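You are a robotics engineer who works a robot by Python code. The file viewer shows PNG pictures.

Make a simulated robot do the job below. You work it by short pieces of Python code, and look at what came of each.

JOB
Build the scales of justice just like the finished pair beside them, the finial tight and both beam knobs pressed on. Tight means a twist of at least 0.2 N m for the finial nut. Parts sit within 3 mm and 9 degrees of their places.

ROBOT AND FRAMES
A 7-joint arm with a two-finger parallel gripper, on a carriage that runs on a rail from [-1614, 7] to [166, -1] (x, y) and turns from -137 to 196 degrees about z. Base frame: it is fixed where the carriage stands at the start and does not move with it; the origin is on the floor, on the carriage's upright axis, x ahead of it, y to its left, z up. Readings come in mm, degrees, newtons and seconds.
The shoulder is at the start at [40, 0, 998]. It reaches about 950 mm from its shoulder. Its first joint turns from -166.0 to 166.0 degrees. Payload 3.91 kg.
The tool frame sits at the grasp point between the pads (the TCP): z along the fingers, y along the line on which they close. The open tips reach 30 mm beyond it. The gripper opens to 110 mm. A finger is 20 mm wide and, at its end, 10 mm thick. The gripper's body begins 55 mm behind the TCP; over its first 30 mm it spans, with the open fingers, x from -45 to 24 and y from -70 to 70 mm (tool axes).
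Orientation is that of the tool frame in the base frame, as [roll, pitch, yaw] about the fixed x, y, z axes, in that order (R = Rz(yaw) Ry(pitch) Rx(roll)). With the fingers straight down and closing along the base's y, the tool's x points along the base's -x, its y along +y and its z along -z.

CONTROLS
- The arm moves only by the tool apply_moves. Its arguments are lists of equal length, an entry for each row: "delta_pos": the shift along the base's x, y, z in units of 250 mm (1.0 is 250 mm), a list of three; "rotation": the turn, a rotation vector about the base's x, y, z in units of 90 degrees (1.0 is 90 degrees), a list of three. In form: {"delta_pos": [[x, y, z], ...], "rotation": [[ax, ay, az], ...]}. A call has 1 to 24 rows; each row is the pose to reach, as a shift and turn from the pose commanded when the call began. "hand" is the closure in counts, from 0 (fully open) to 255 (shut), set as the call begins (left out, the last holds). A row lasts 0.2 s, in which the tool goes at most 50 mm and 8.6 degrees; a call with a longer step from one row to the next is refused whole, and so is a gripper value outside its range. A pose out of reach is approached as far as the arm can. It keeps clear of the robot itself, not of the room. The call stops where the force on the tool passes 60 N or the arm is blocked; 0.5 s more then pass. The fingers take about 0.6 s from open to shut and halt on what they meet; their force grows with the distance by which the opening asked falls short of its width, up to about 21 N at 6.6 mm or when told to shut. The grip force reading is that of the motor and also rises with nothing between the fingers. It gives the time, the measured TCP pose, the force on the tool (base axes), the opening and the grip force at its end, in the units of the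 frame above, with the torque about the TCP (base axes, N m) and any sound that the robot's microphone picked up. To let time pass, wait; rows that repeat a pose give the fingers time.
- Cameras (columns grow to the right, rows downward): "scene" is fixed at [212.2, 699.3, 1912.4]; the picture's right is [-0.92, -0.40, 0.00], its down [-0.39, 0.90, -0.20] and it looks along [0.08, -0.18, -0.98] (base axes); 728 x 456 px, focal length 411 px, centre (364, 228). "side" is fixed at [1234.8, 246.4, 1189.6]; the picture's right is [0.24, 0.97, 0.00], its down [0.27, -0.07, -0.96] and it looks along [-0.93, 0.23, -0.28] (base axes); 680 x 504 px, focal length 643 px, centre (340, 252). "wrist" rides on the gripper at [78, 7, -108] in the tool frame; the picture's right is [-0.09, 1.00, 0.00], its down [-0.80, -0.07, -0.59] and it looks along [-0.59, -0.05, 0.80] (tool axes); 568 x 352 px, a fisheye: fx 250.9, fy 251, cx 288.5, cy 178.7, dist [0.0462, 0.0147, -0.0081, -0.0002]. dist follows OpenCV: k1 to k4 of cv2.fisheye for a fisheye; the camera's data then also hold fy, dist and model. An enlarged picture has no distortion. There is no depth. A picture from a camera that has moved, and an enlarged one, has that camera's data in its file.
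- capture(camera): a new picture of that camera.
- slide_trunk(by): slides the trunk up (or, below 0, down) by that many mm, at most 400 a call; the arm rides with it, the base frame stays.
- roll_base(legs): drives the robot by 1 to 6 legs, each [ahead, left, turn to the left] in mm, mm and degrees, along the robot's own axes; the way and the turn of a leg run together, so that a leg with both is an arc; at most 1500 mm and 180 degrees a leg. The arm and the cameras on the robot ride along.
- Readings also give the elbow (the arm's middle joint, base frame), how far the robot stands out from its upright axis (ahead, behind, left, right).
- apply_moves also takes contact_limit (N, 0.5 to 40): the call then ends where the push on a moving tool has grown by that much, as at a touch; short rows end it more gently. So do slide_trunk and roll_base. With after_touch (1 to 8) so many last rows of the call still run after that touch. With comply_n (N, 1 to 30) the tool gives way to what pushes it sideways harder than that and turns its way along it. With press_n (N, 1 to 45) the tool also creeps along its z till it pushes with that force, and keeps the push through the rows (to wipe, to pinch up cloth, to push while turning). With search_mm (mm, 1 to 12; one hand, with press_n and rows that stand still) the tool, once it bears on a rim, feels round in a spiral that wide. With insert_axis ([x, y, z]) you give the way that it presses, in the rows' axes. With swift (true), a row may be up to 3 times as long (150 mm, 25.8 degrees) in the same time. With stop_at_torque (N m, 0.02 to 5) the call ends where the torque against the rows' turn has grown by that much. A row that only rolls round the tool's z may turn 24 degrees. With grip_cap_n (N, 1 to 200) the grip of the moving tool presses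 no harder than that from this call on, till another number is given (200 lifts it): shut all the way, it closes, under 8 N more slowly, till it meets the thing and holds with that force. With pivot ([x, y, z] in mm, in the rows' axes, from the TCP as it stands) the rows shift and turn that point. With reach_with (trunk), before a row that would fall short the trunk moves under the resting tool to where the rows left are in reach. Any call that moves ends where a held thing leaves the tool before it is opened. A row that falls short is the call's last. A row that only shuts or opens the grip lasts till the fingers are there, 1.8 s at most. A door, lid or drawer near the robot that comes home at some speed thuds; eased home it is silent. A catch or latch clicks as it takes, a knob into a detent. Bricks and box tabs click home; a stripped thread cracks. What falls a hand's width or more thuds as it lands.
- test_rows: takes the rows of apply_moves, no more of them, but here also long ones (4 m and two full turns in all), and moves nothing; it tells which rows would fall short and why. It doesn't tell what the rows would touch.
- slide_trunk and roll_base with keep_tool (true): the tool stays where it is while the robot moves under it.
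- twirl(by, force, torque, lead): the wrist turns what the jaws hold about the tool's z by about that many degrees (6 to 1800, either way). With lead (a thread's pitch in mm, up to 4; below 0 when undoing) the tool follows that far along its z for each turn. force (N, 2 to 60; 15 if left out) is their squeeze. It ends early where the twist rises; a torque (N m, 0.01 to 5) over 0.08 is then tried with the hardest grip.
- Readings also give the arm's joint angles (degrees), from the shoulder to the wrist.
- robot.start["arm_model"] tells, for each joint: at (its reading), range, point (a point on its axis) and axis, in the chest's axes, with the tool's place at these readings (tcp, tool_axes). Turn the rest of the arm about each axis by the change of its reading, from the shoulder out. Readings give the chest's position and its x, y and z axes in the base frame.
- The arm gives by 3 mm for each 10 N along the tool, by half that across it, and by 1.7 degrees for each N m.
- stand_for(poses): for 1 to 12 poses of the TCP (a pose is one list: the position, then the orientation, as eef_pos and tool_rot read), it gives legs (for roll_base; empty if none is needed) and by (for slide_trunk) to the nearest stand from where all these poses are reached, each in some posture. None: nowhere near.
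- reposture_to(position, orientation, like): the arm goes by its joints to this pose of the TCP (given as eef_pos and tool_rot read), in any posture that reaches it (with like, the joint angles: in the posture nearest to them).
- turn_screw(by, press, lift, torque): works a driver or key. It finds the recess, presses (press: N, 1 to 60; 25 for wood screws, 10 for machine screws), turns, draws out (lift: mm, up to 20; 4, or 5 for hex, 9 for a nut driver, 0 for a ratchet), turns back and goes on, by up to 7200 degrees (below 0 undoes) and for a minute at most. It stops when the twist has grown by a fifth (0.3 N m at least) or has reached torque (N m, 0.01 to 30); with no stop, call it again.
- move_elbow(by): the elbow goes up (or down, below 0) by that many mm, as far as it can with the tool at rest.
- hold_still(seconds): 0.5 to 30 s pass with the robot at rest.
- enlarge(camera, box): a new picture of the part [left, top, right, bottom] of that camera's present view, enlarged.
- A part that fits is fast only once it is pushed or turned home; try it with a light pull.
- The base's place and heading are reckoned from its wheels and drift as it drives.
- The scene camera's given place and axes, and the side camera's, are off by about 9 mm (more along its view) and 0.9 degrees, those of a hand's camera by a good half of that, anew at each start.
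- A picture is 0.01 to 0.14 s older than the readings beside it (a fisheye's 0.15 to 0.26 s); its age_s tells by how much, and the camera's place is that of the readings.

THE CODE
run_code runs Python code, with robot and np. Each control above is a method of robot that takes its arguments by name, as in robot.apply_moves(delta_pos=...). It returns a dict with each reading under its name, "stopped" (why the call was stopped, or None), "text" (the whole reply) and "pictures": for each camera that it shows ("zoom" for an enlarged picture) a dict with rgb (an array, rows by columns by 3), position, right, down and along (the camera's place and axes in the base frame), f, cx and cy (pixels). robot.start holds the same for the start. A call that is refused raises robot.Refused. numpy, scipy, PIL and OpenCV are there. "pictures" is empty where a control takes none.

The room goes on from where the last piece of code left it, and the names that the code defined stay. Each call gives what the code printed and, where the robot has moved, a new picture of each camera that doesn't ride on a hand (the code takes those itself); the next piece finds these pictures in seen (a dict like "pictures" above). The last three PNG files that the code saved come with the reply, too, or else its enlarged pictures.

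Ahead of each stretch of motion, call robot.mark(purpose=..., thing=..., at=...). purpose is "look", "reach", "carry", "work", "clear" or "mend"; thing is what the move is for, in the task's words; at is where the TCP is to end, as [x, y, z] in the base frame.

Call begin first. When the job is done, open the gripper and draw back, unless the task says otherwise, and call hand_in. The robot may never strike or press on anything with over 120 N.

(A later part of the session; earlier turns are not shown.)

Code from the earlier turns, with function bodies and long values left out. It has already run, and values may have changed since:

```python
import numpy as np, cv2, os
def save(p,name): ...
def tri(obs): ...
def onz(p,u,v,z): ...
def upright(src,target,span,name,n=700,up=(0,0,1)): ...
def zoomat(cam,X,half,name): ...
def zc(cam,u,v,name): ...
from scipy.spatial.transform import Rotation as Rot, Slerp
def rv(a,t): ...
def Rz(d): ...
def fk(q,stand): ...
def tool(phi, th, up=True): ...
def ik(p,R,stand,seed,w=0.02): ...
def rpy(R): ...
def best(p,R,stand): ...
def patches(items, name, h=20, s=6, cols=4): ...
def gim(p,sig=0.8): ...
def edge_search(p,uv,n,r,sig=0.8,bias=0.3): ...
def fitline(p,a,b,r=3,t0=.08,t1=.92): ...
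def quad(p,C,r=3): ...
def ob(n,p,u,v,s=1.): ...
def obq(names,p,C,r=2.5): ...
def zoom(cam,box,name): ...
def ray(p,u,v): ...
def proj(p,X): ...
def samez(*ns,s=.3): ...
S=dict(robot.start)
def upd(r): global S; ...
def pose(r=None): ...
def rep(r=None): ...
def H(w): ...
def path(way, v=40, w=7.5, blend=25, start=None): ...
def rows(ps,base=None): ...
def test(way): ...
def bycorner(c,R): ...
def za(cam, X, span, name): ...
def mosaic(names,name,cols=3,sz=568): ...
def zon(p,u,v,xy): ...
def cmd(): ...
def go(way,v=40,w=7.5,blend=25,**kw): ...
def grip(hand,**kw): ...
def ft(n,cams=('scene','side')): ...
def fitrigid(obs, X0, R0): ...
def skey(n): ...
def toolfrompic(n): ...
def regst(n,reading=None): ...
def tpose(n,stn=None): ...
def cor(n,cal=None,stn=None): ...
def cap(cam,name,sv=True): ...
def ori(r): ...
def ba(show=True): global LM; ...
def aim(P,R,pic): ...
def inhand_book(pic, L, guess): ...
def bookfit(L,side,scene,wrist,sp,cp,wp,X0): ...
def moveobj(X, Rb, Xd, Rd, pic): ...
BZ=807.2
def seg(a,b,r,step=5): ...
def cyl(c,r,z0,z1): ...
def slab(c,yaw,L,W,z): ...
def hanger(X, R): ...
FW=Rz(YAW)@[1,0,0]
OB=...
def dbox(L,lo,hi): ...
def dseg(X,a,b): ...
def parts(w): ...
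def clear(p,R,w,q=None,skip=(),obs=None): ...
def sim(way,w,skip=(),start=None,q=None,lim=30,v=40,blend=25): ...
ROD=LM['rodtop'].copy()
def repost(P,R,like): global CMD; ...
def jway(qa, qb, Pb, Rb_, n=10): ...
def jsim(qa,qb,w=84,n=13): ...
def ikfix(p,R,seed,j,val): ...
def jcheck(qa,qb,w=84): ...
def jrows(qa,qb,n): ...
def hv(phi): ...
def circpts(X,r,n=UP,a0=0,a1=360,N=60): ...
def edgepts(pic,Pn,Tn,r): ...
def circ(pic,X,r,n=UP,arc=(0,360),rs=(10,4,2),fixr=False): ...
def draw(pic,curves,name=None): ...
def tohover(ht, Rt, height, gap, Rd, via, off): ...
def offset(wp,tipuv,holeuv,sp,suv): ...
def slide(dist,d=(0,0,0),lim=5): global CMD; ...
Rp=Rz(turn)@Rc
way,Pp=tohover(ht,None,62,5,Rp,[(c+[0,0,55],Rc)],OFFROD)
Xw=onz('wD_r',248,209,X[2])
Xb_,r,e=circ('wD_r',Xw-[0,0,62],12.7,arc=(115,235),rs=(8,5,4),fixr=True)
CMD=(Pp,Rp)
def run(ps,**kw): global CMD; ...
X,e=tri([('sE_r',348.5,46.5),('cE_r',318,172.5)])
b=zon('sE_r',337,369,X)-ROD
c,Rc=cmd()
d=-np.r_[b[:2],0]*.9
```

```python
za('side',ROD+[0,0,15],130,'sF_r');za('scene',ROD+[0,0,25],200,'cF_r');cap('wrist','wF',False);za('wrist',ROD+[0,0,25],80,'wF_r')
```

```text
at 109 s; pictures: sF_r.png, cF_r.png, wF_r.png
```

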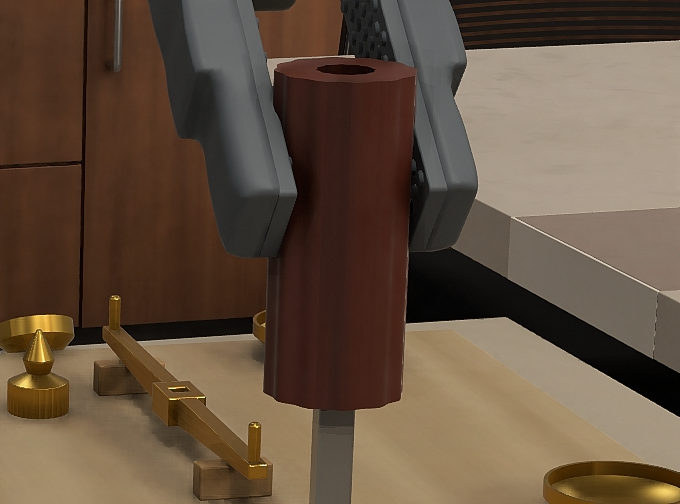

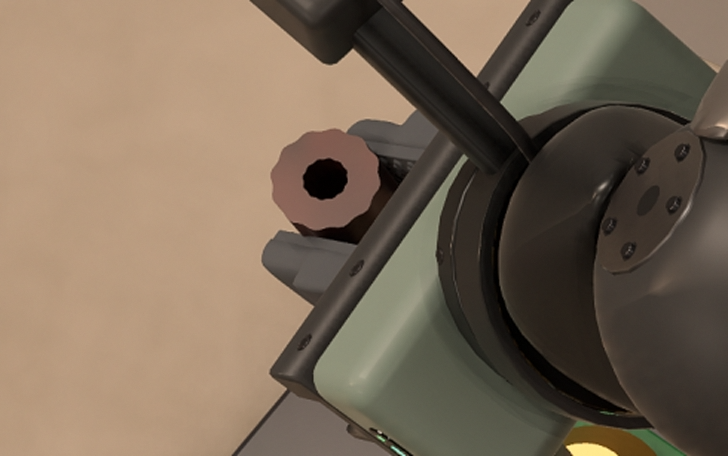

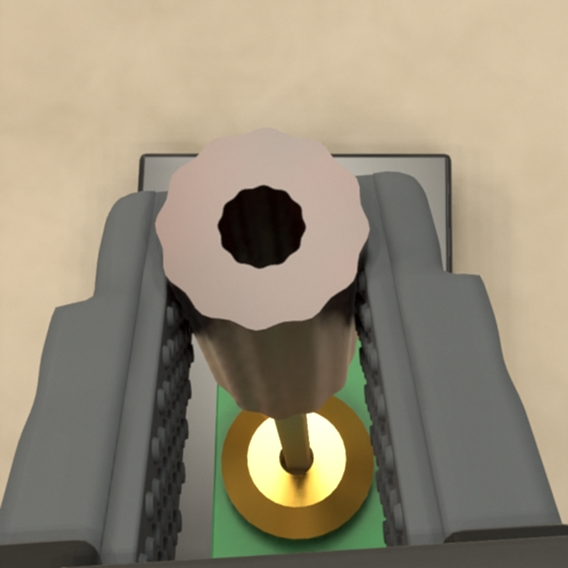

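```python
X,e=tri([('sF_r',345.5,69.5),('cF_r',325.5,179)]);b=zon('sF_r',332.5,391,X)-ROD;print(X-ROD,b,proj('sF_r',ROD-[0,0,20]),proj('sF_r',ROD-[0,0,32]))
CMD=(np.r_[(c+d)[:2],pose()[0][2]+4.4],Rc);c,Rc=cmd();d=-np.r_[b[:2],0]+[.3,.1,0];print(d)
go([(c+d+[0,0,.4],Rc),(c+d+[0,0,-4],Rc),(c+d+[0,0,-22],Rc)],v=5,blend=.5,contact_limit=9)
za('side',ROD+[0,0,15],130,'sF_r')
```

```text
[ 0.4 -0.7 50. ] [  0.5  -0.6 -12.2] [[332.8 429.2]] [[330.3 488.7]]
[-0.2  0.7  0. ]
t 110.4 pos [ 682.8  475.6 1077.2] rot [179.9 -50.   -5.4] F [-0.2  0.5  0.5] T [0.01, -0.02, 0.03] w 23.5 ff 20.9 q [ 50.7  40.2  54.1  82.  -85.   73.4 -83.6] stop stopped in row 4: the force on the tool changed by as much as was asked; the commanded pose now lies on the row's line, as far along as the tool got
    joints allow a turn about the tool's z of: [250.0, -80.0] | stopped in row 4: the force on the tool changed by as much as was asked; the commanded pose now lies on the row's line, as far along as the tool got
at 110 s; pictures: scene, side, sF_r.png
```

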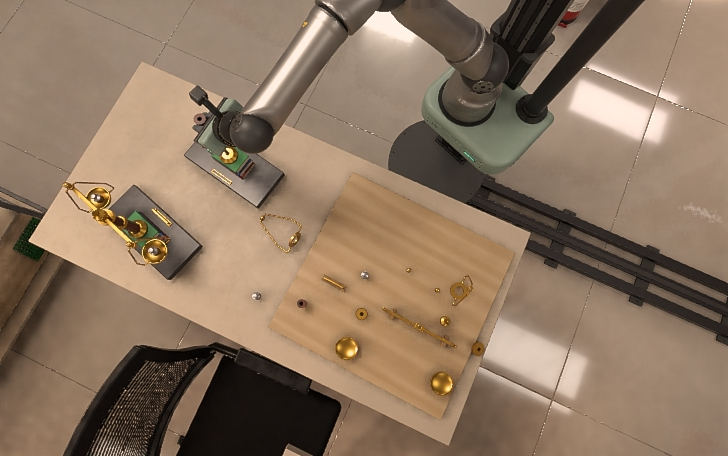

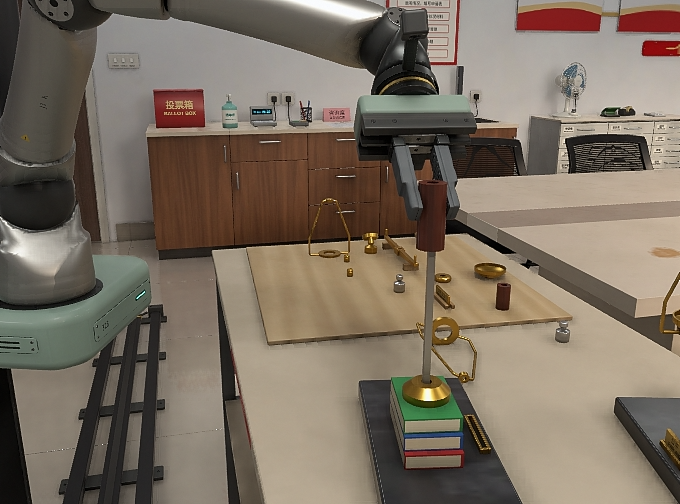

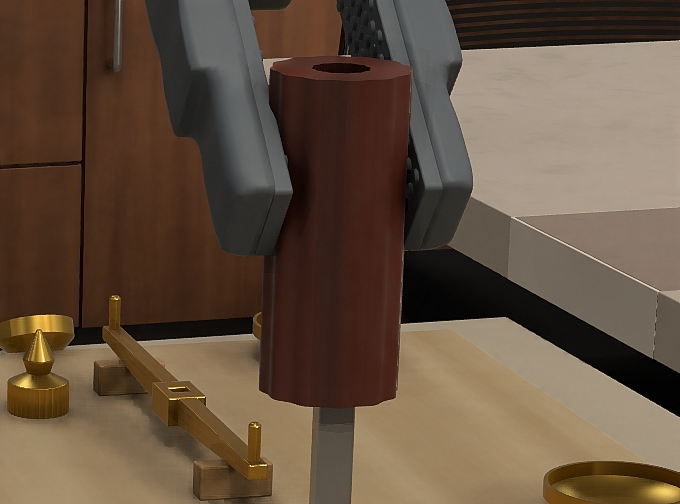

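```python
CMD=(np.r_[(c+d)[:2],pose()[0][2]+4.4],Rc);c,Rc=cmd();d=1.3*hv(75)+[0,0,.8]
run([(c+d,Rc)])
za('side',ROD+[0,0,15],130,'sG_r')
c,Rc=cmd();p0=pose()[0];e0=p0-c
run([(c,Rc)]*3,press_n=6,search_mm=2,insert_axis=[0,0,-1])
za('side',ROD+[0,0,-20],200,'sF_r')
```

```text
t 110.8 pos [ 683.7  477.6 1076.6] rot [179.7 -50.   -5.4] F [ 0.1  0.7 -0.2] T [0.0, 0.0, -0.01] w 23.5 ff 21.0 q [ 50.4  40.5  53.9  81.3 -85.   73.5 -83.9] stop None
    joints allow a turn about the tool's z of: [250.0, -80.0]
   err [ 4.  -0.5 -5.8] [-0.4  0.1 -0.3]
t 119.2 pos [682.3 477.3 996.3] rot [179.7 -50.   -5.4] F [-0.2 -0.6 -0.5] T [-0.01, 0.0, 0.0] w 23.4 ff 20.9 q [ 48.5  44.1  48.8  87.4 -89.8  69.1 -74.3] stop None
    mean force: [0.05, -0.07, 0.39] | joints allow a turn about the tool's z of: [240.0, -90.0] | the tool went since the first touch: [0.1, -0.4, -79.9]
at 119 s; pictures: scene, side, sG_r.png, sF_r.png
```

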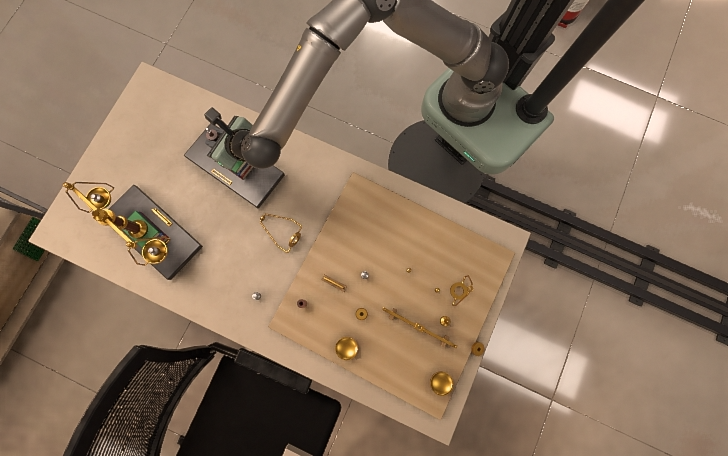

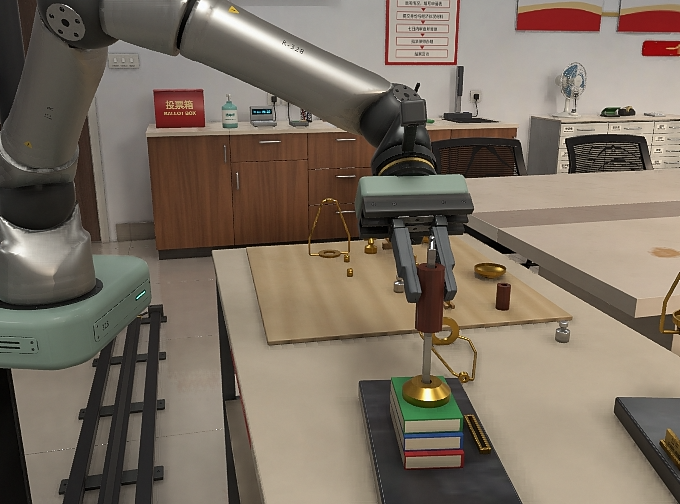

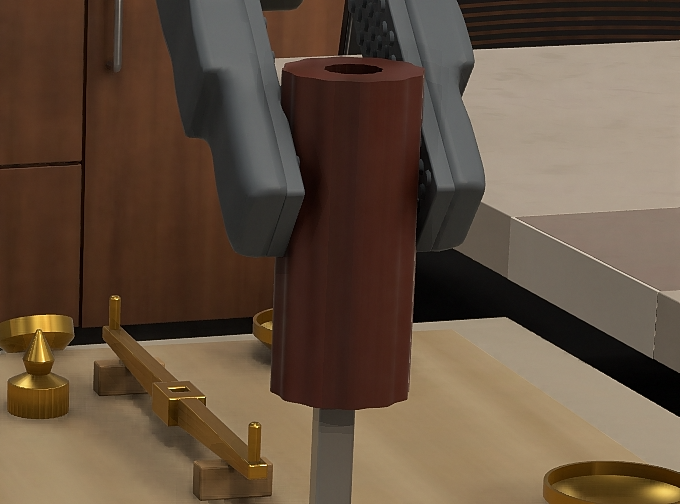

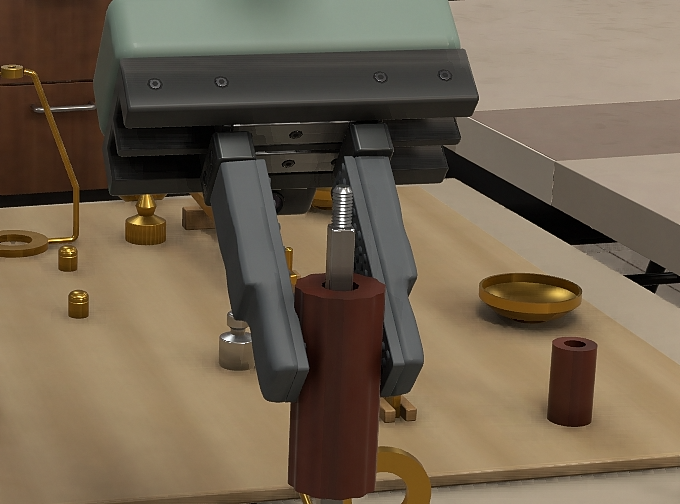

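```python
CMD=pose()
slide(58)
za('side',[699,473,900],130,'sp_r')
OB['long']=cyl(ROD,13,885,947)
c,Rc=cmd();print(LM['bead'],zon('s6',243,308,LM['bead']+[15,-1,0]))
for phi in(35,50):
  Rg=tool(phi,50);Pg=bycorner(np.r_[LM['bead'][:2],BZ+1.3],Rg)
  way=[(c-35*FW+[0,0,15],Rc),(c-110*FW+[0,15,35],Rc),([350,630,960],tool(phi-18,50)),(Pg+[25,-5,75],Rg),(Pg+[0,0,38],Rg)]
  q=sim(way+[(Pg,Rg)],48,skip=('bead',))
```

```text
t 120.6 pos [682.3 477.  946.9] rot [179.8 -50.   -5.4] F [-0.1 -2.1 -0.6] T [0.01, -0.02, 0.0] w 23.4 ff 21.7 q [ 46.7  47.3  45.3  89.7 -93.5  66.9 -68.3] stop None
    joints allow a turn about the tool's z of: [240.0, -100.0]
   err [ 0.  -0.3  1.6] [ 0.1 -0.   0.1]
t 122.0 pos [681.6 476.5 938.9] rot [179.9 -50.1  -5.3] F [0.1 0.1 1.1] T [0.0, -0.05, -0.01] w 23.7 ff 21.7 q [ 47.1  48.1  45.9  89.9 -94.5  67.4 -67.7] stop stopped in row 5: the force on the tool changed by as much as was asked; the commanded pose now lies on the row's line, as far along as the tool got
    joints allow a turn about the tool's z of: [240.0, -100.0] | stopped in row 5: the force on the tool changed by as much as was asked; the commanded pose now lies on the row's line, as far along as the tool got
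[204.8 706.5 817.2] [218.1 701.9 807.5]
17 rows; ik err 0.0 margin 35 jump 4 q [  -0.1   62.8   50.1   88.7 -105.4   77.3  -55.9] {'rod': (15.8, 'tip+', 0), 'beam': (6.2, 'motor', 16), 'long': (8.0, 'tip+', 0)}
17 rows; ik err 0.0 margin 39 jump 4 q [   6.2   60.4   51.9   97.8 -114.6   67.7  -60. ] {'rod': (15.8, 'tip+', 0), 'beam': (11.7, 'fin-', 16), 'w1': (23.8, 'body', 16), 'long': (8.0, 'tip+', 0)}
at 122 s; pictures: scene, side, sp_r.png
```

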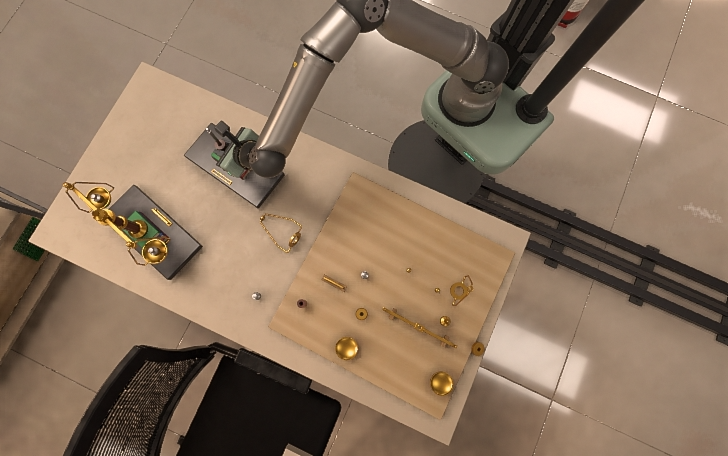

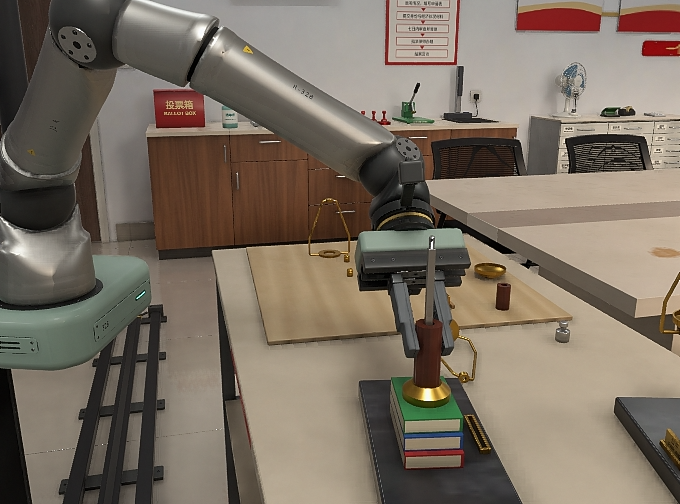

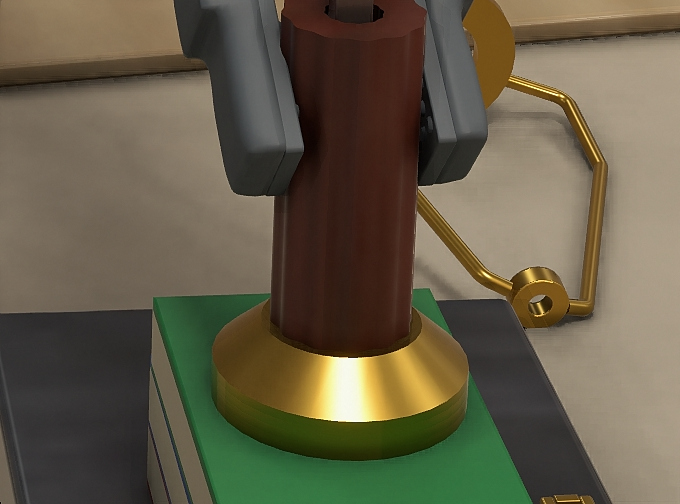

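```python
robot.mark(purpose='clear',thing='long tube of the column',at=way[1][0].tolist())
grip(H(48))
robot.mark(purpose='reach',thing='brass bead of the column',at=Pg.tolist())
go(way,v=42)
cap('wrist','wG',False);za('wrist',LM['bead'],70,'wG_b')
X=onz('wG_b',284,284,817.2);X,r,e=circ('wG_b',X,13,rs=(25,8,3));print(X,r,e);draw('wG_b',[circpts(X,r)[0],circpts(X,5.3)[0]])
```

```text
t 122.7 pos [682.9 477.4 940. ] rot [179.9 -50.   -5.4] F [-0.1  0.7  0.1] T [-0.01, 0.01, 0.01] w 47.5 ff 0.0 q [ 46.9  48.2  45.9  89.8 -94.5  67.5 -67.7] stop None
    mean force: [-0.04, -0.09, 0.09] | joints allow a turn about the tool's z of: [240.0, -100.0]
   err [0.6 0.1 2.7] [ 0.1 -0.   0.2]
t 126.4 pos [192.8 692.7 876.6] rot [179.9 -49.9  50. ] F [-0.5  0.3 -0.7] T [0.02, 0.03, -0.02] w 47.5 ff 0.1 q [   7.2   55.9   54.1   98.1 -109.9   67.5  -63.6] stop None
    joints allow a turn about the tool's z of: [270.0, -110.0]
   err [-1.3 -1.1  3.2] [-0.1  0.  -0.1]
[205.4 705.7 817.2] 14.026206051813597 0.22866451214338884
at 126 s; pictures: scene, side, wG_b.png
```

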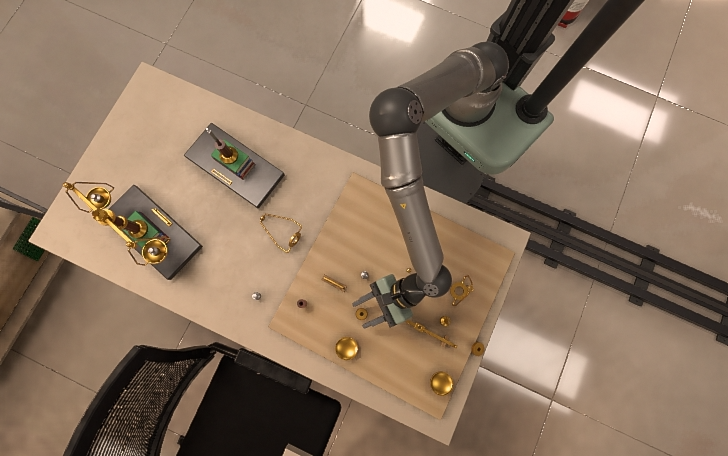

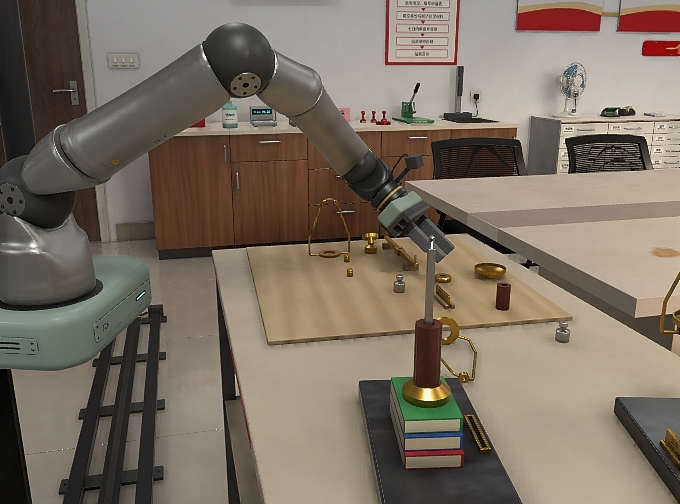

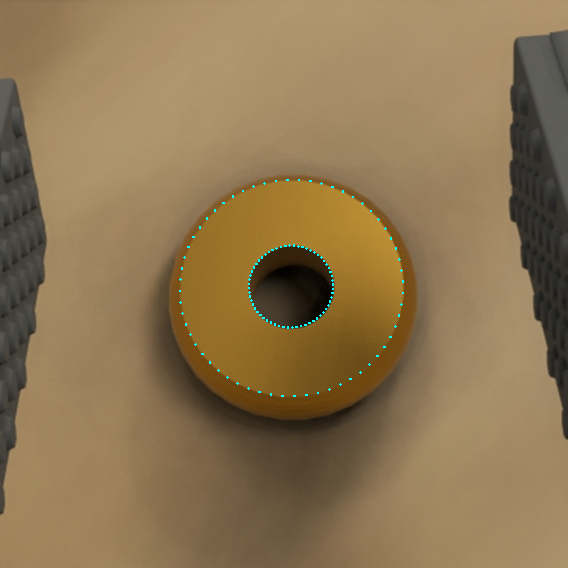

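```python
Pg=bycorner(np.r_[X[:2],BZ+1.2]+.5*hv(50),Rg);a,B=aim(Pg,Rg,'wG');print(a-cmd()[0])
go([(a+[0,0,18],B),(a,B)],v=14,blend=8,contact_limit=6)
cap('wrist','wH',False);za('wrist',X,70,'wH_b');t,R=tpose('wH');X,r,e=circ('wH_b',X,5.3,rs=(25,8,3),arc=(0,360));X,r,e=circ('wH_b',X,14,rs=(8,3));k=t+R@[-10,0,30]
print(X,r,e,'corner rel',Rz(-50)@(k-X));draw('wH_b',[circpts(X,r)[0],circpts(X,5.3)[0]])
if np.abs(Rz(-50)@(k-X))[:2].max()<2.5 and e<.6:
    grip(255)
    cap('wrist','wI',False);za('wrist',X,70,'wI_b');t,R=tpose('wI');X,r,e=circ('wI_b',X,5.3,rs=(25,8,3));X,r,e=circ('wI_b',X,14,rs=(8,3));ht=R.T@(X-t);print(X,r,e,ht)
    c,Rc=cmd();Rp=Rz(-60)@Rc;OB.pop('bead')
    way,Pp=tohover(ht,None,10,5,Rp,[(c+[0,0,45],Rc)],t-c+[1.5,-1,-1])
    robot.mark(purpose='carry',thing='brass bead of the column',at=(Pp-[0,0,94]).tolist())
    go(way,v=40,blend=14)
    cap('wrist','wJ',False);za('wrist',ROD+[0,0,15],60,'wJ_r');za('side',ROD+[0,0,10],100,'sJ_r');za('scene',ROD+[0,0,15],200,'cJ_r')
```

```text
[  1.8   1.8 -41.3]
t 128.5 pos [196.6 694.7 835.9] rot [179.9 -49.9  50. ] F [-0.8 -0.4 -0.2] T [0.03, 0.01, 0.0] w 47.5 ff 0.0 q [   6.2   60.1   51.6   97.6 -114.3   67.1  -60.3] stop None
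    joints allow a turn about the tool's z of: [270.0, -120.0]
   err [ 0.7 -0.8  3.8] [-0.2  0.  -0.1]
[204.6 705.7 817.2] 13.970113272701207 0.21943459894377007 corner rel [ 2.5 -1.4 -8.1]
at 129 s; pictures: scene, side, wH_b.png
```

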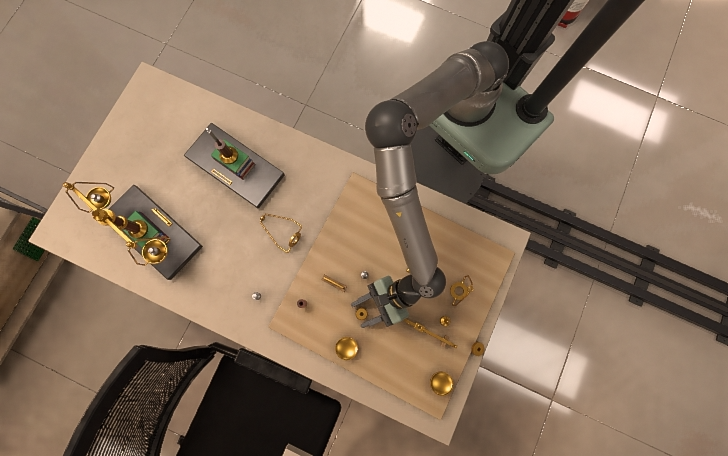

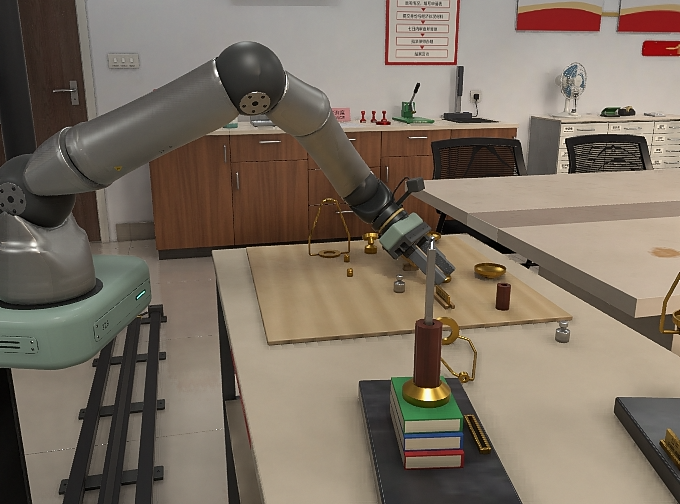

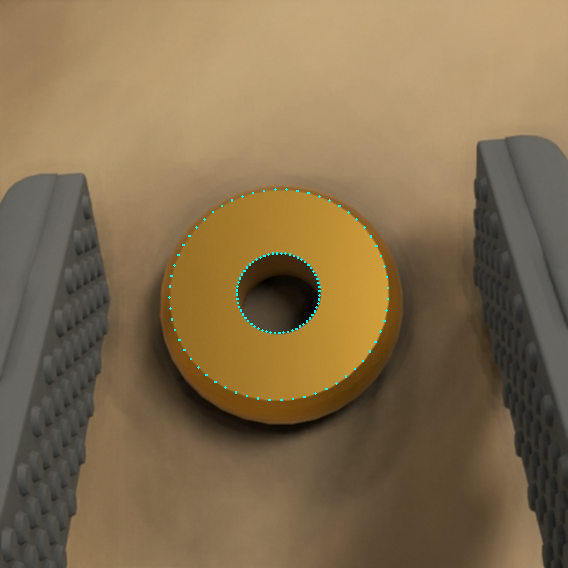

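```python
c,Rc=cmd()
go([(c-1.8*hv(50)+.8*hv(140)+[0,0,-.7],Rc)],v=3)
grip(255)
cap('wrist','wI',False);za('wrist',X,70,'wI_b');t,R=tpose('wI');X,r,e=circ('wI_b',X,5.3,rs=(25,8,3));X,r,e=circ('wI_b',X,14,rs=(8,3));ht=R.T@(X-t);k=t+R@[-10,0,30];print(X,r,e,ht,'corner rel',Rz(-50)@(k-X))
draw('wI_b',[circpts(X,r)[0],circpts(X,5.3)[0]])
if S['width']>29 and e<.6:
    c,Rc=cmd();Rp=Rz(-60)@Rc;OB.pop('bead')
    way,Pp=tohover(ht,None,10,5,Rp,[(c+[0,0,45],Rc)],t-c+[1.5,-1,-1])
    robot.mark(purpose='carry',thing='brass bead of the column',at=(Pp-[0,0,94]).tolist())
    go(way,v=40,blend=14)
    cap('wrist','wJ',False);za('wrist',ROD+[0,0,15],60,'wJ_r');za('side',ROD+[0,0,10],100,'sJ_r');za('scene',ROD+[0,0,15],200,'cJ_r')
```

```text
t 129.2 pos [196.  693.5 834.7] rot [179.9 -49.9  50. ] F [ 0.8 -1.  -0.3] T [0.0, 0.02, 0.0] w 47.5 ff 0.0 q [   6.    60.2   51.6   97.7 -114.3   67.3  -60.1] stop None
    joints allow a turn about the tool's z of: [270.0, -120.0]
   err [ 1.8 -1.2  3.3] [-0.2  0.  -0.1]
t 129.9 pos [194.9 694.8 834.7] rot [179.9 -49.9  50. ] F [-0.1 -0.2  0.3] T [0.04, 0.0, 0.01] w 27.0 ff 21.6 q [   5.9   60.2   51.5   97.5 -114.2   67.3  -60.2] stop None
    mean force: [-0.08, -0.24, -0.01] | joints allow a turn about the tool's z of: [270.0, -120.0]
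   err [0.7 0.1 3.3] [-0.2  0.  -0.1]
[205.6 706.9 817.2] 14.074688174433097 0.24409703646357594 [-3.3  0.1 24.3] corner rel [ 0.   0.  -8.8]
at 130 s; pictures: scene, side, wI_b.png
```

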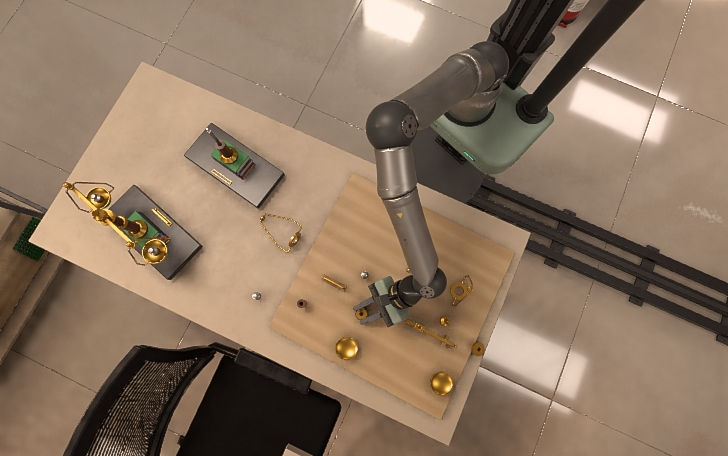

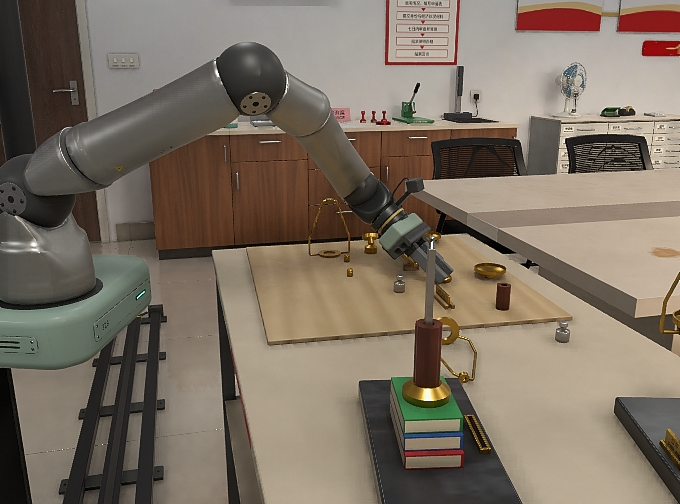

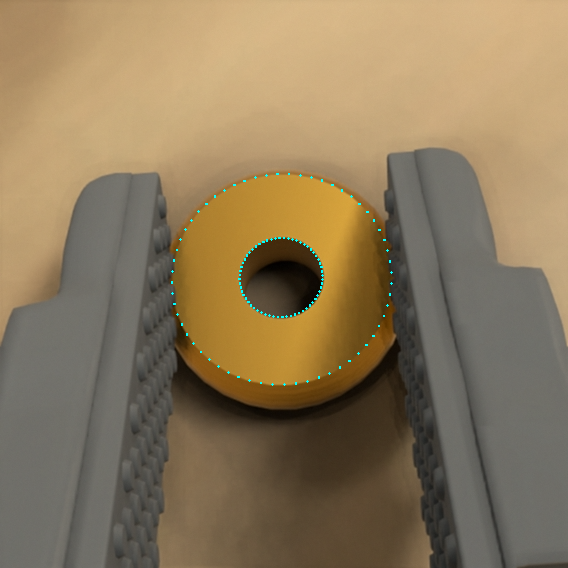

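```python
c,Rc=cmd();Rp=Rz(-60)@Rc;OB.pop('bead')
way,Pp=tohover(ht,None,10,5,Rp,[(c+[0,0,45],Rc)],t-c+[1.,-.5,-1])
robot.mark(purpose='carry',thing='brass bead of the column',at=(Pp-[0,0,94]).tolist())
go(way,v=40,blend=14)
cap('wrist','wJ',False);za('wrist',ROD+[0,0,15],60,'wJ_r');za('side',ROD+[0,0,10],100,'sJ_r');za('scene',ROD+[0,0,15],200,'cJ_r')
```

```text
t 134.0 pos [ 681.2  476.2 1069.2] rot [-179.9  -49.9   -9.8] F [ 0.2  0.6 -1.6] T [0.0, 0.02, 0.0] w 27.0 ff 21.1 q [ 47.6  41.1  51.2  79.7 -83.9  75.9 -81. ] stop None
    joints allow a turn about the tool's z of: [250.0, -90.0]
   err [ 1.1 -1.1  3.4] [0.  0.1 0.2]
at 134 s; pictures: scene, side, wJ_r.png, sJ_r.png, cJ_r.png
```

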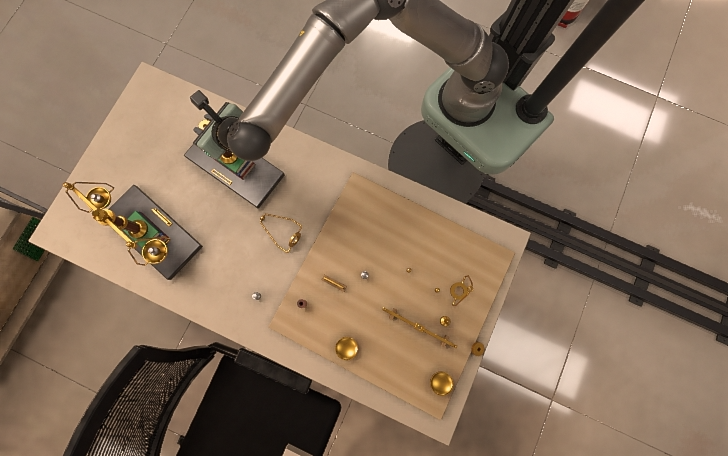

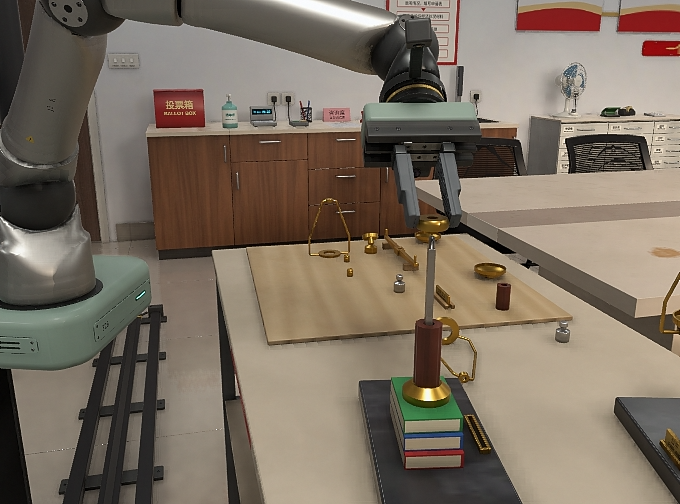

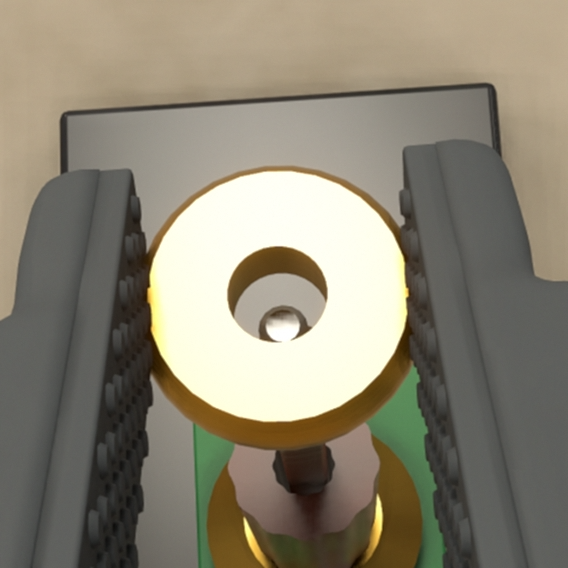

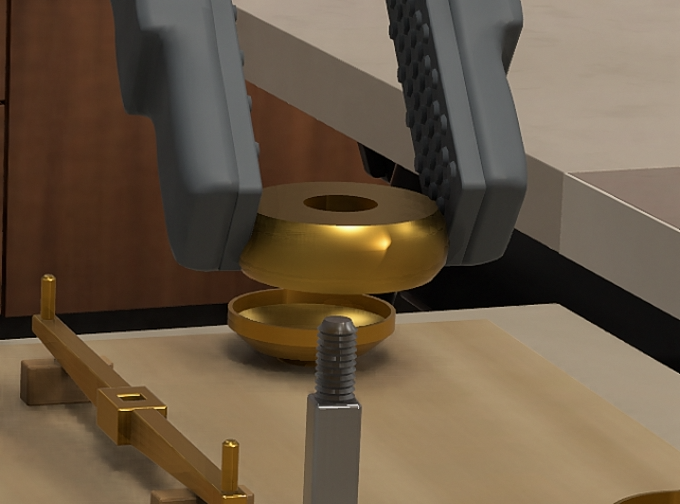

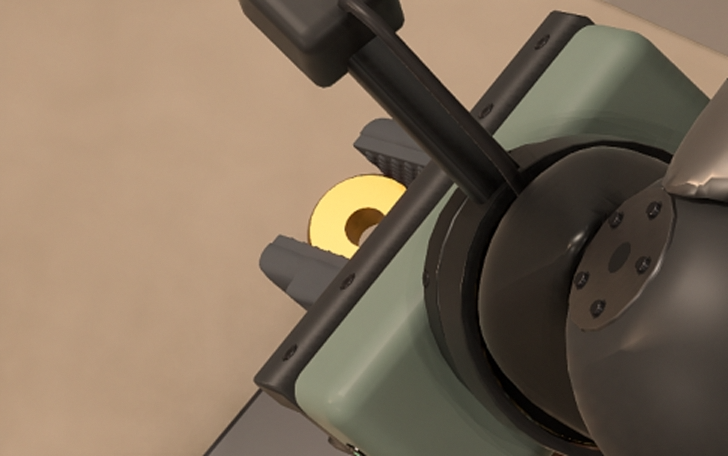

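```python
d,z=offset('wJ_r',(283,325),(277.5,294),'sJ_r',(341,203.5))
c,Rc=cmd();d=d+[.3,.3,0];dz=ROD[2]+10+1.5-z
go([(c+d+[0,0,dz],Rc),(c+d+[0,0,dz-10],Rc)],v=5,blend=1,contact_limit=6)
cap('wrist','wK',False);za('wrist',ROD,50,'wK_r');za('side',ROD,100,'sK_r');
```

```text
offset [  1.5  -0.1 -16.9] side says [  1.3  -0.4 -16.9]
t 135.3 pos [ 681.5  476.7 1053.6] rot [-179.8  -49.9   -9.8] F [ 0.3 -0.9 -1.2] T [0.01, 0.04, 0.01] w 27.0 ff 20.5 q [ 47.5  41.7  50.3  81.2 -84.7  74.8 -79.1] stop None
    joints allow a turn about the tool's z of: [250.0, -90.0]
   err [-0.3 -0.9  3.2] [0.1 0.1 0.3]
at 135 s; pictures: scene, side, wK_r.png, sK_r.png
```

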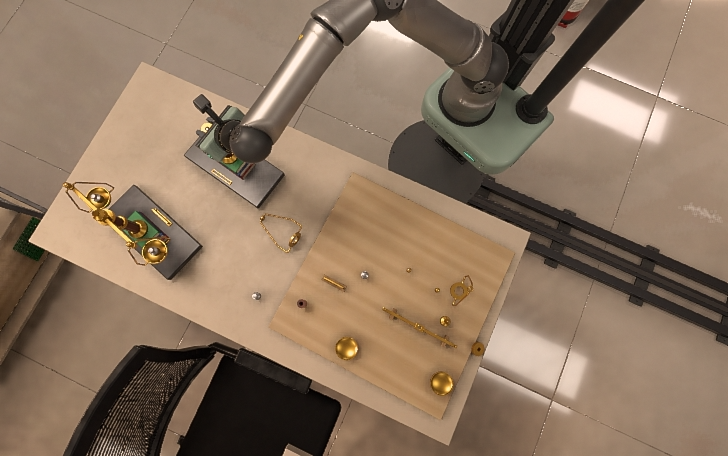

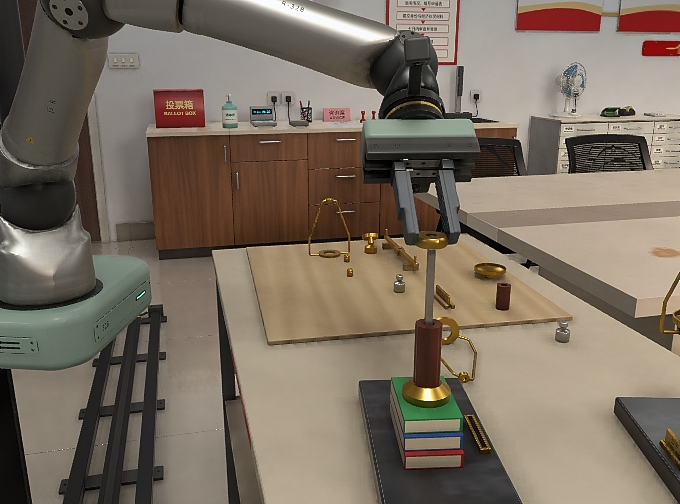

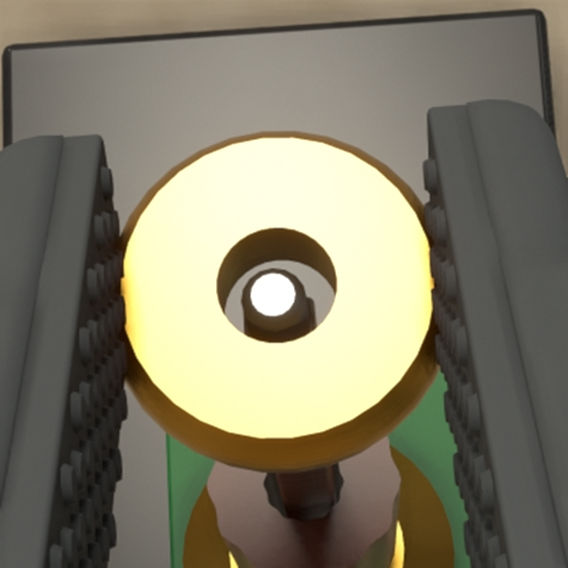

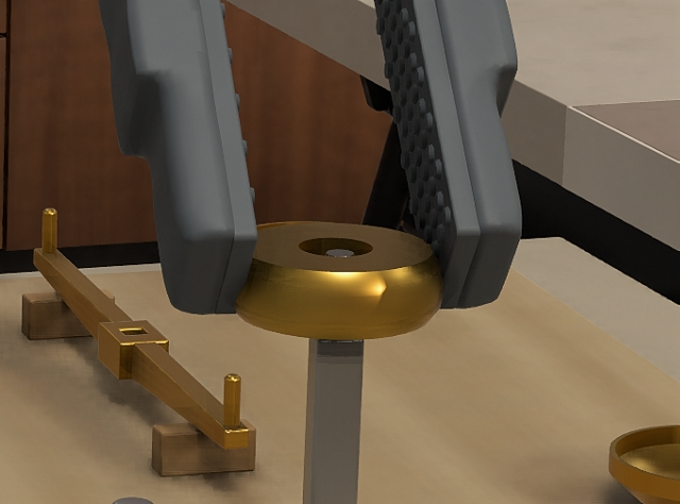

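```python
d,z=offset('wK_r',(272.5,294),(277,285),'sK_r',(336.5,246.5))
c,Rc=cmd();d=d+[.1,.1,0]
go([(c+d+[0,0,-.5],Rc),(c+d+[0,0,-4],Rc),(c+d+[0,0,-18],Rc)],v=5,blend=.5,contact_limit=5)
if not S['stopped']: slide(z-18-957.3)
za('side',ROD-[0,0,50],170,'sK_r');
```

```text
offset [-0.4  0.6 -1. ] side says [-0.4  0.7 -1. ]
t 136.8 pos [ 681.8  476.6 1037.4] rot [-179.9  -49.8   -9.7] F [-0.5  0.7  0. ] T [-0.02, 0.01, 0.0] w 27.0 ff 20.7 q [ 47.1  42.6  49.3  82.3 -85.5  73.9 -77.3] stop None
    joints allow a turn about the tool's z of: [250.0, -90.0]
   err [ 0.3 -1.6  5. ] [0.1 0.2 0.3]
t 138.2 pos [681. 477. 981.] rot [-180.   -50.    -9.7] F [0.3 0.8 0.6] T [0.01, -0.02, -0.03] w 27.0 ff 20.5 q [ 46.4  46.   47.1  86.1 -89.5  71.7 -70.7] stop None
    joints allow a turn about the tool's z of: [240.0, -100.0]
   err [-0.5 -1.2  2.9] [-0.   0.1  0.2]
t 139.7 pos [682.5 477.8 974.7] rot [-180.   -50.    -9.7] F [0.4 0.1 0.8] T [0.02, -0.02, -0.02] w 27.0 ff 20.7 q [ 46.   46.4  46.6  86.  -89.7  71.4 -70.3] stop stopped in row 5: the force on the tool changed by as much as was asked; the commanded pose now lies on the row's line, as far along as the tool got
    joints allow a turn about the tool's z of: [240.0, -100.0] | stopped in row 5: the force on the tool changed by as much as was asked; the commanded pose now lies on the row's line, as far along as the tool got
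at 140 s; pictures: scene, side, sK_r.png
```

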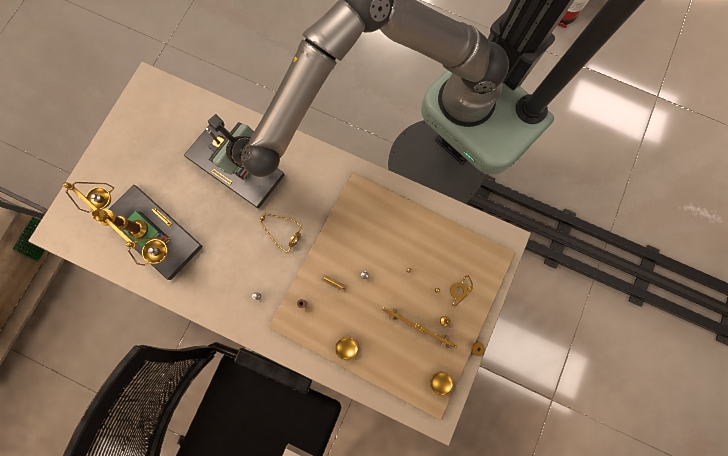

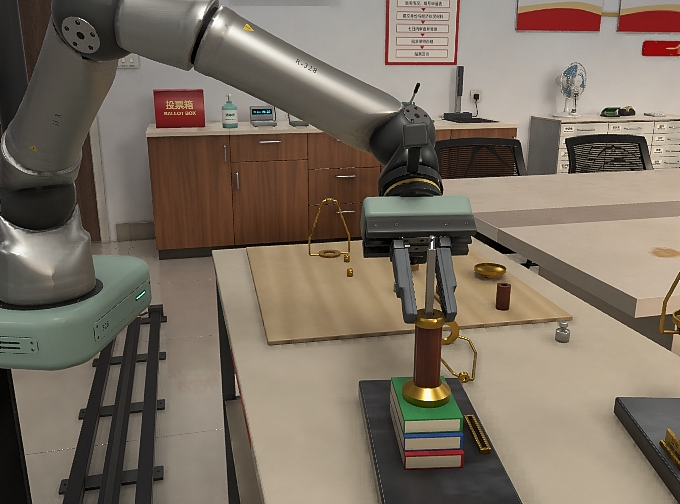

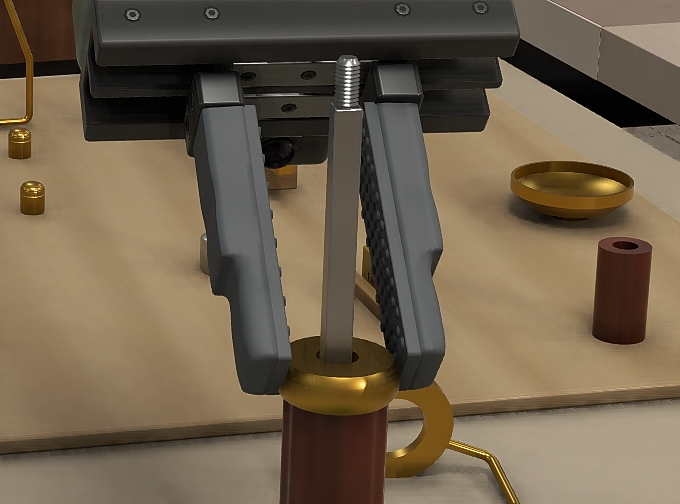

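```python
OB['bead']=cyl(ROD,16,947,957)
c,Rc=cmd();print(LM['short'],zon('s6',558,453,LM['short']+[11,-2,0]))
Rg=tool(25,50);Pg=bycorner(np.r_[LM['short'][:2],821],Rg)
way=[(c-35*FW+[0,0,12],Rc),(c-110*FW+[0,20,20],Rc),([420,670,965],tool(15,50)),(Pg+[10,-8,72],Rg),(Pg+[0,0,40],Rg)]
q=sim(way+[(Pg,Rg)],46,skip=('short',))
robot.mark(purpose='clear',thing='brass bead of the column',at=way[1][0].tolist())
grip(H(46))
robot.mark(purpose='reach',thing='short tube of the column',at=Pg.tolist())
go(way,v=42)
zs=LM['short'][2]
cap('wrist','wL',False);za('wrist',LM['short'],70,'wL_b')
X,r,e=circ('wL_b',LM['short'],11.5,rs=(25,8,3));print(X,r,e);draw('wL_b',[circpts(X,r)[0],circpts(X,5.3)[0]])
```

```text
[355.7 746.2 847.1] [365.2 741.6 807. ]
15 rows; ik err 0.0 margin 35 jump 3 q [   7.1   65.6   47.1   74.2 -103.    72.9  -66.2] {'rod': (16.1, 'tip+', 0), 'long': (11.5, 'tip+', 0), 'bead': (5.8, 'tip+', 0)}
t 140.2 pos [682.5 477.7 974.7] rot [-180.   -50.    -9.7] F [ 0.2 -1.1  0.3] T [-0.02, 0.04, 0.03] w 46.0 ff 0.0 q [ 46.1  46.4  46.6  86.  -89.7  71.4 -70.3] stop None
    mean force: [0.04, 0.08, 0.06] | joints allow a turn about the tool's z of: [240.0, -100.0]
   err [ 1.  -0.5  2.9] [-0.   0.1  0.2]
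t 143.2 pos [339.6 736.3 891.6] rot [179.8 -50.   25.5] F [-0.1 -0.2  0.5] T [-0.03, -0.03, -0.01] w 46.0 ff 0.1 q [  8.   61.6  48.8  74.7 -99.9  74.1 -69.9] stop None
    joints allow a turn about the tool's z of: [270.0, -100.0]
   err [-1.1 -2.9  3.7] [-0.1 -0.1  0.3]
[354.8 746.5 847.1] 10.887458237082564 0.03134867592363689
at 143 s; pictures: scene, side, wL_b.png
```

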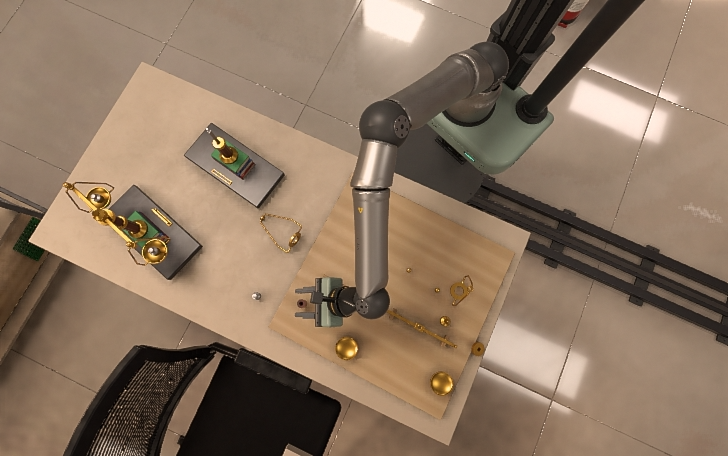

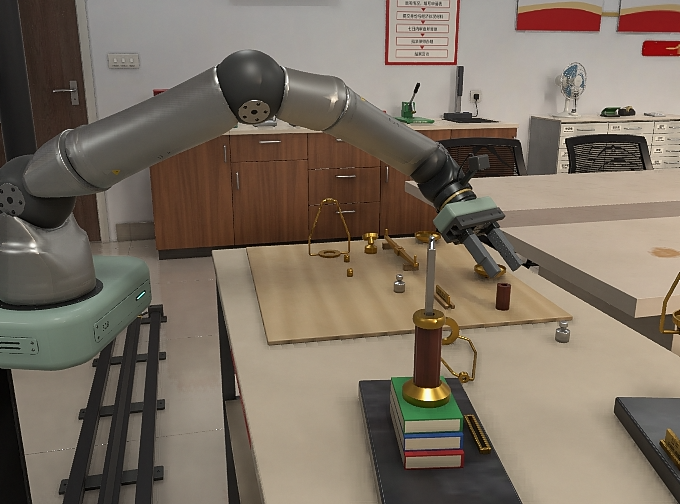

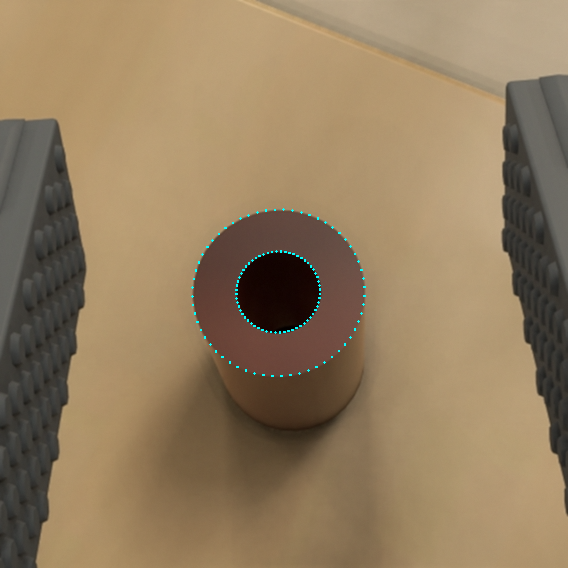

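```python
za('wrist',[490,600,815],130,'wL_h2');za('wrist',LM['w2'],60,'wL_w2')
Pg=bycorner(np.r_[X[:2],820],Rg);a,B=aim(Pg,Rg,'wL');print(a-cmd()[0])
go([(a+[0,0,22],B),(a,B)],v=18,blend=8)
grip(255)
cap('wrist','wM',False);za('wrist',X,70,'wM_b');t,R=tpose('wM');X,r,e=circ('wM_b',X,11,rs=(25,8,3));ht=R.T@(X-t);print(X,r,e,ht)
Xb_=circ('wM_b',X-[0,0,40],11,arc=(150,270),rs=(8,4,2),fixr=True);print(Xb_)
if S['width']>17 and e<.6:
    c,Rc=cmd();Rp=Rz(-35)@Rc;OB.pop('short')
    way,Pp=tohover(ht,None,40,5,Rp,[(c+[0,0,45],Rc)],np.array([.3,-1.2,3.4]))
    robot.mark(purpose='carry',thing='short tube of the column',at=(Pp-[0,0,83]).tolist())
    go(way,v=40,blend=14)
    cap('wrist','wN',False);za('wrist',ROD+[0,0,25],70,'wN_r');za('side',ROD+[0,0,15],110,'sN_r');za('scene',ROD+[0,0,25],200,'cN_r')
```

```text
[ -0.2   3.  -45.1]
t 144.4 pos [342.  741.3 846.5] rot [179.8 -49.8  25. ] F [0.1 0.5 0.3] T [-0.03, -0.01, 0.03] w 46.0 ff 0.0 q [   6.8   66.2   47.1   73.1 -102.8   73.   -66.8] stop None
    joints allow a turn about the tool's z of: [260.0, -100.0]
   err [ 1.5 -0.9  3.7] [-0.3  0.1  0.1]
t 145.4 pos [342.1 741.  846.9] rot [-179.8  -49.9   24.6] F [-0.9  0.3 -0.5] T [-0.02, 0.03, -0.01] w 20.6 ff 21.4 q [   6.9   66.1   47.1   73.3 -102.9   72.8  -66.5] stop None
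    mean force: [0.05, 0.22, 0.14] | joints allow a turn about the tool's z of: [260.0, -100.0]
   err [ 1.6 -1.2  4.1] [-0.   0.1  0. ]
[356.1 747.4 847.1] 11.152408273694666 0.23513401491557198 [10.   0.  12.1]
(array([355.9, 747.5, 807.1]), 11, np.float64(0.475475245607622))
t 149.1 pos [ 682.6  477.3 1079.9] rot [-179.8  -50.1  -10.2] F [0.  0.6 0.3] T [0.02, -0.01, 0.0] w 20.6 ff 21.1 q [ 46.4  40.3  49.6  78.3 -82.4  75.9 -82.1] stop None
    joints allow a turn about the tool's z of: [250.0, -90.0]
   err [ 0.3 -0.3  2.6] [ 0.  -0.1  0.2]
at 149 s; pictures: scene, side, wN_r.png, sN_r.png, cN_r.png
```

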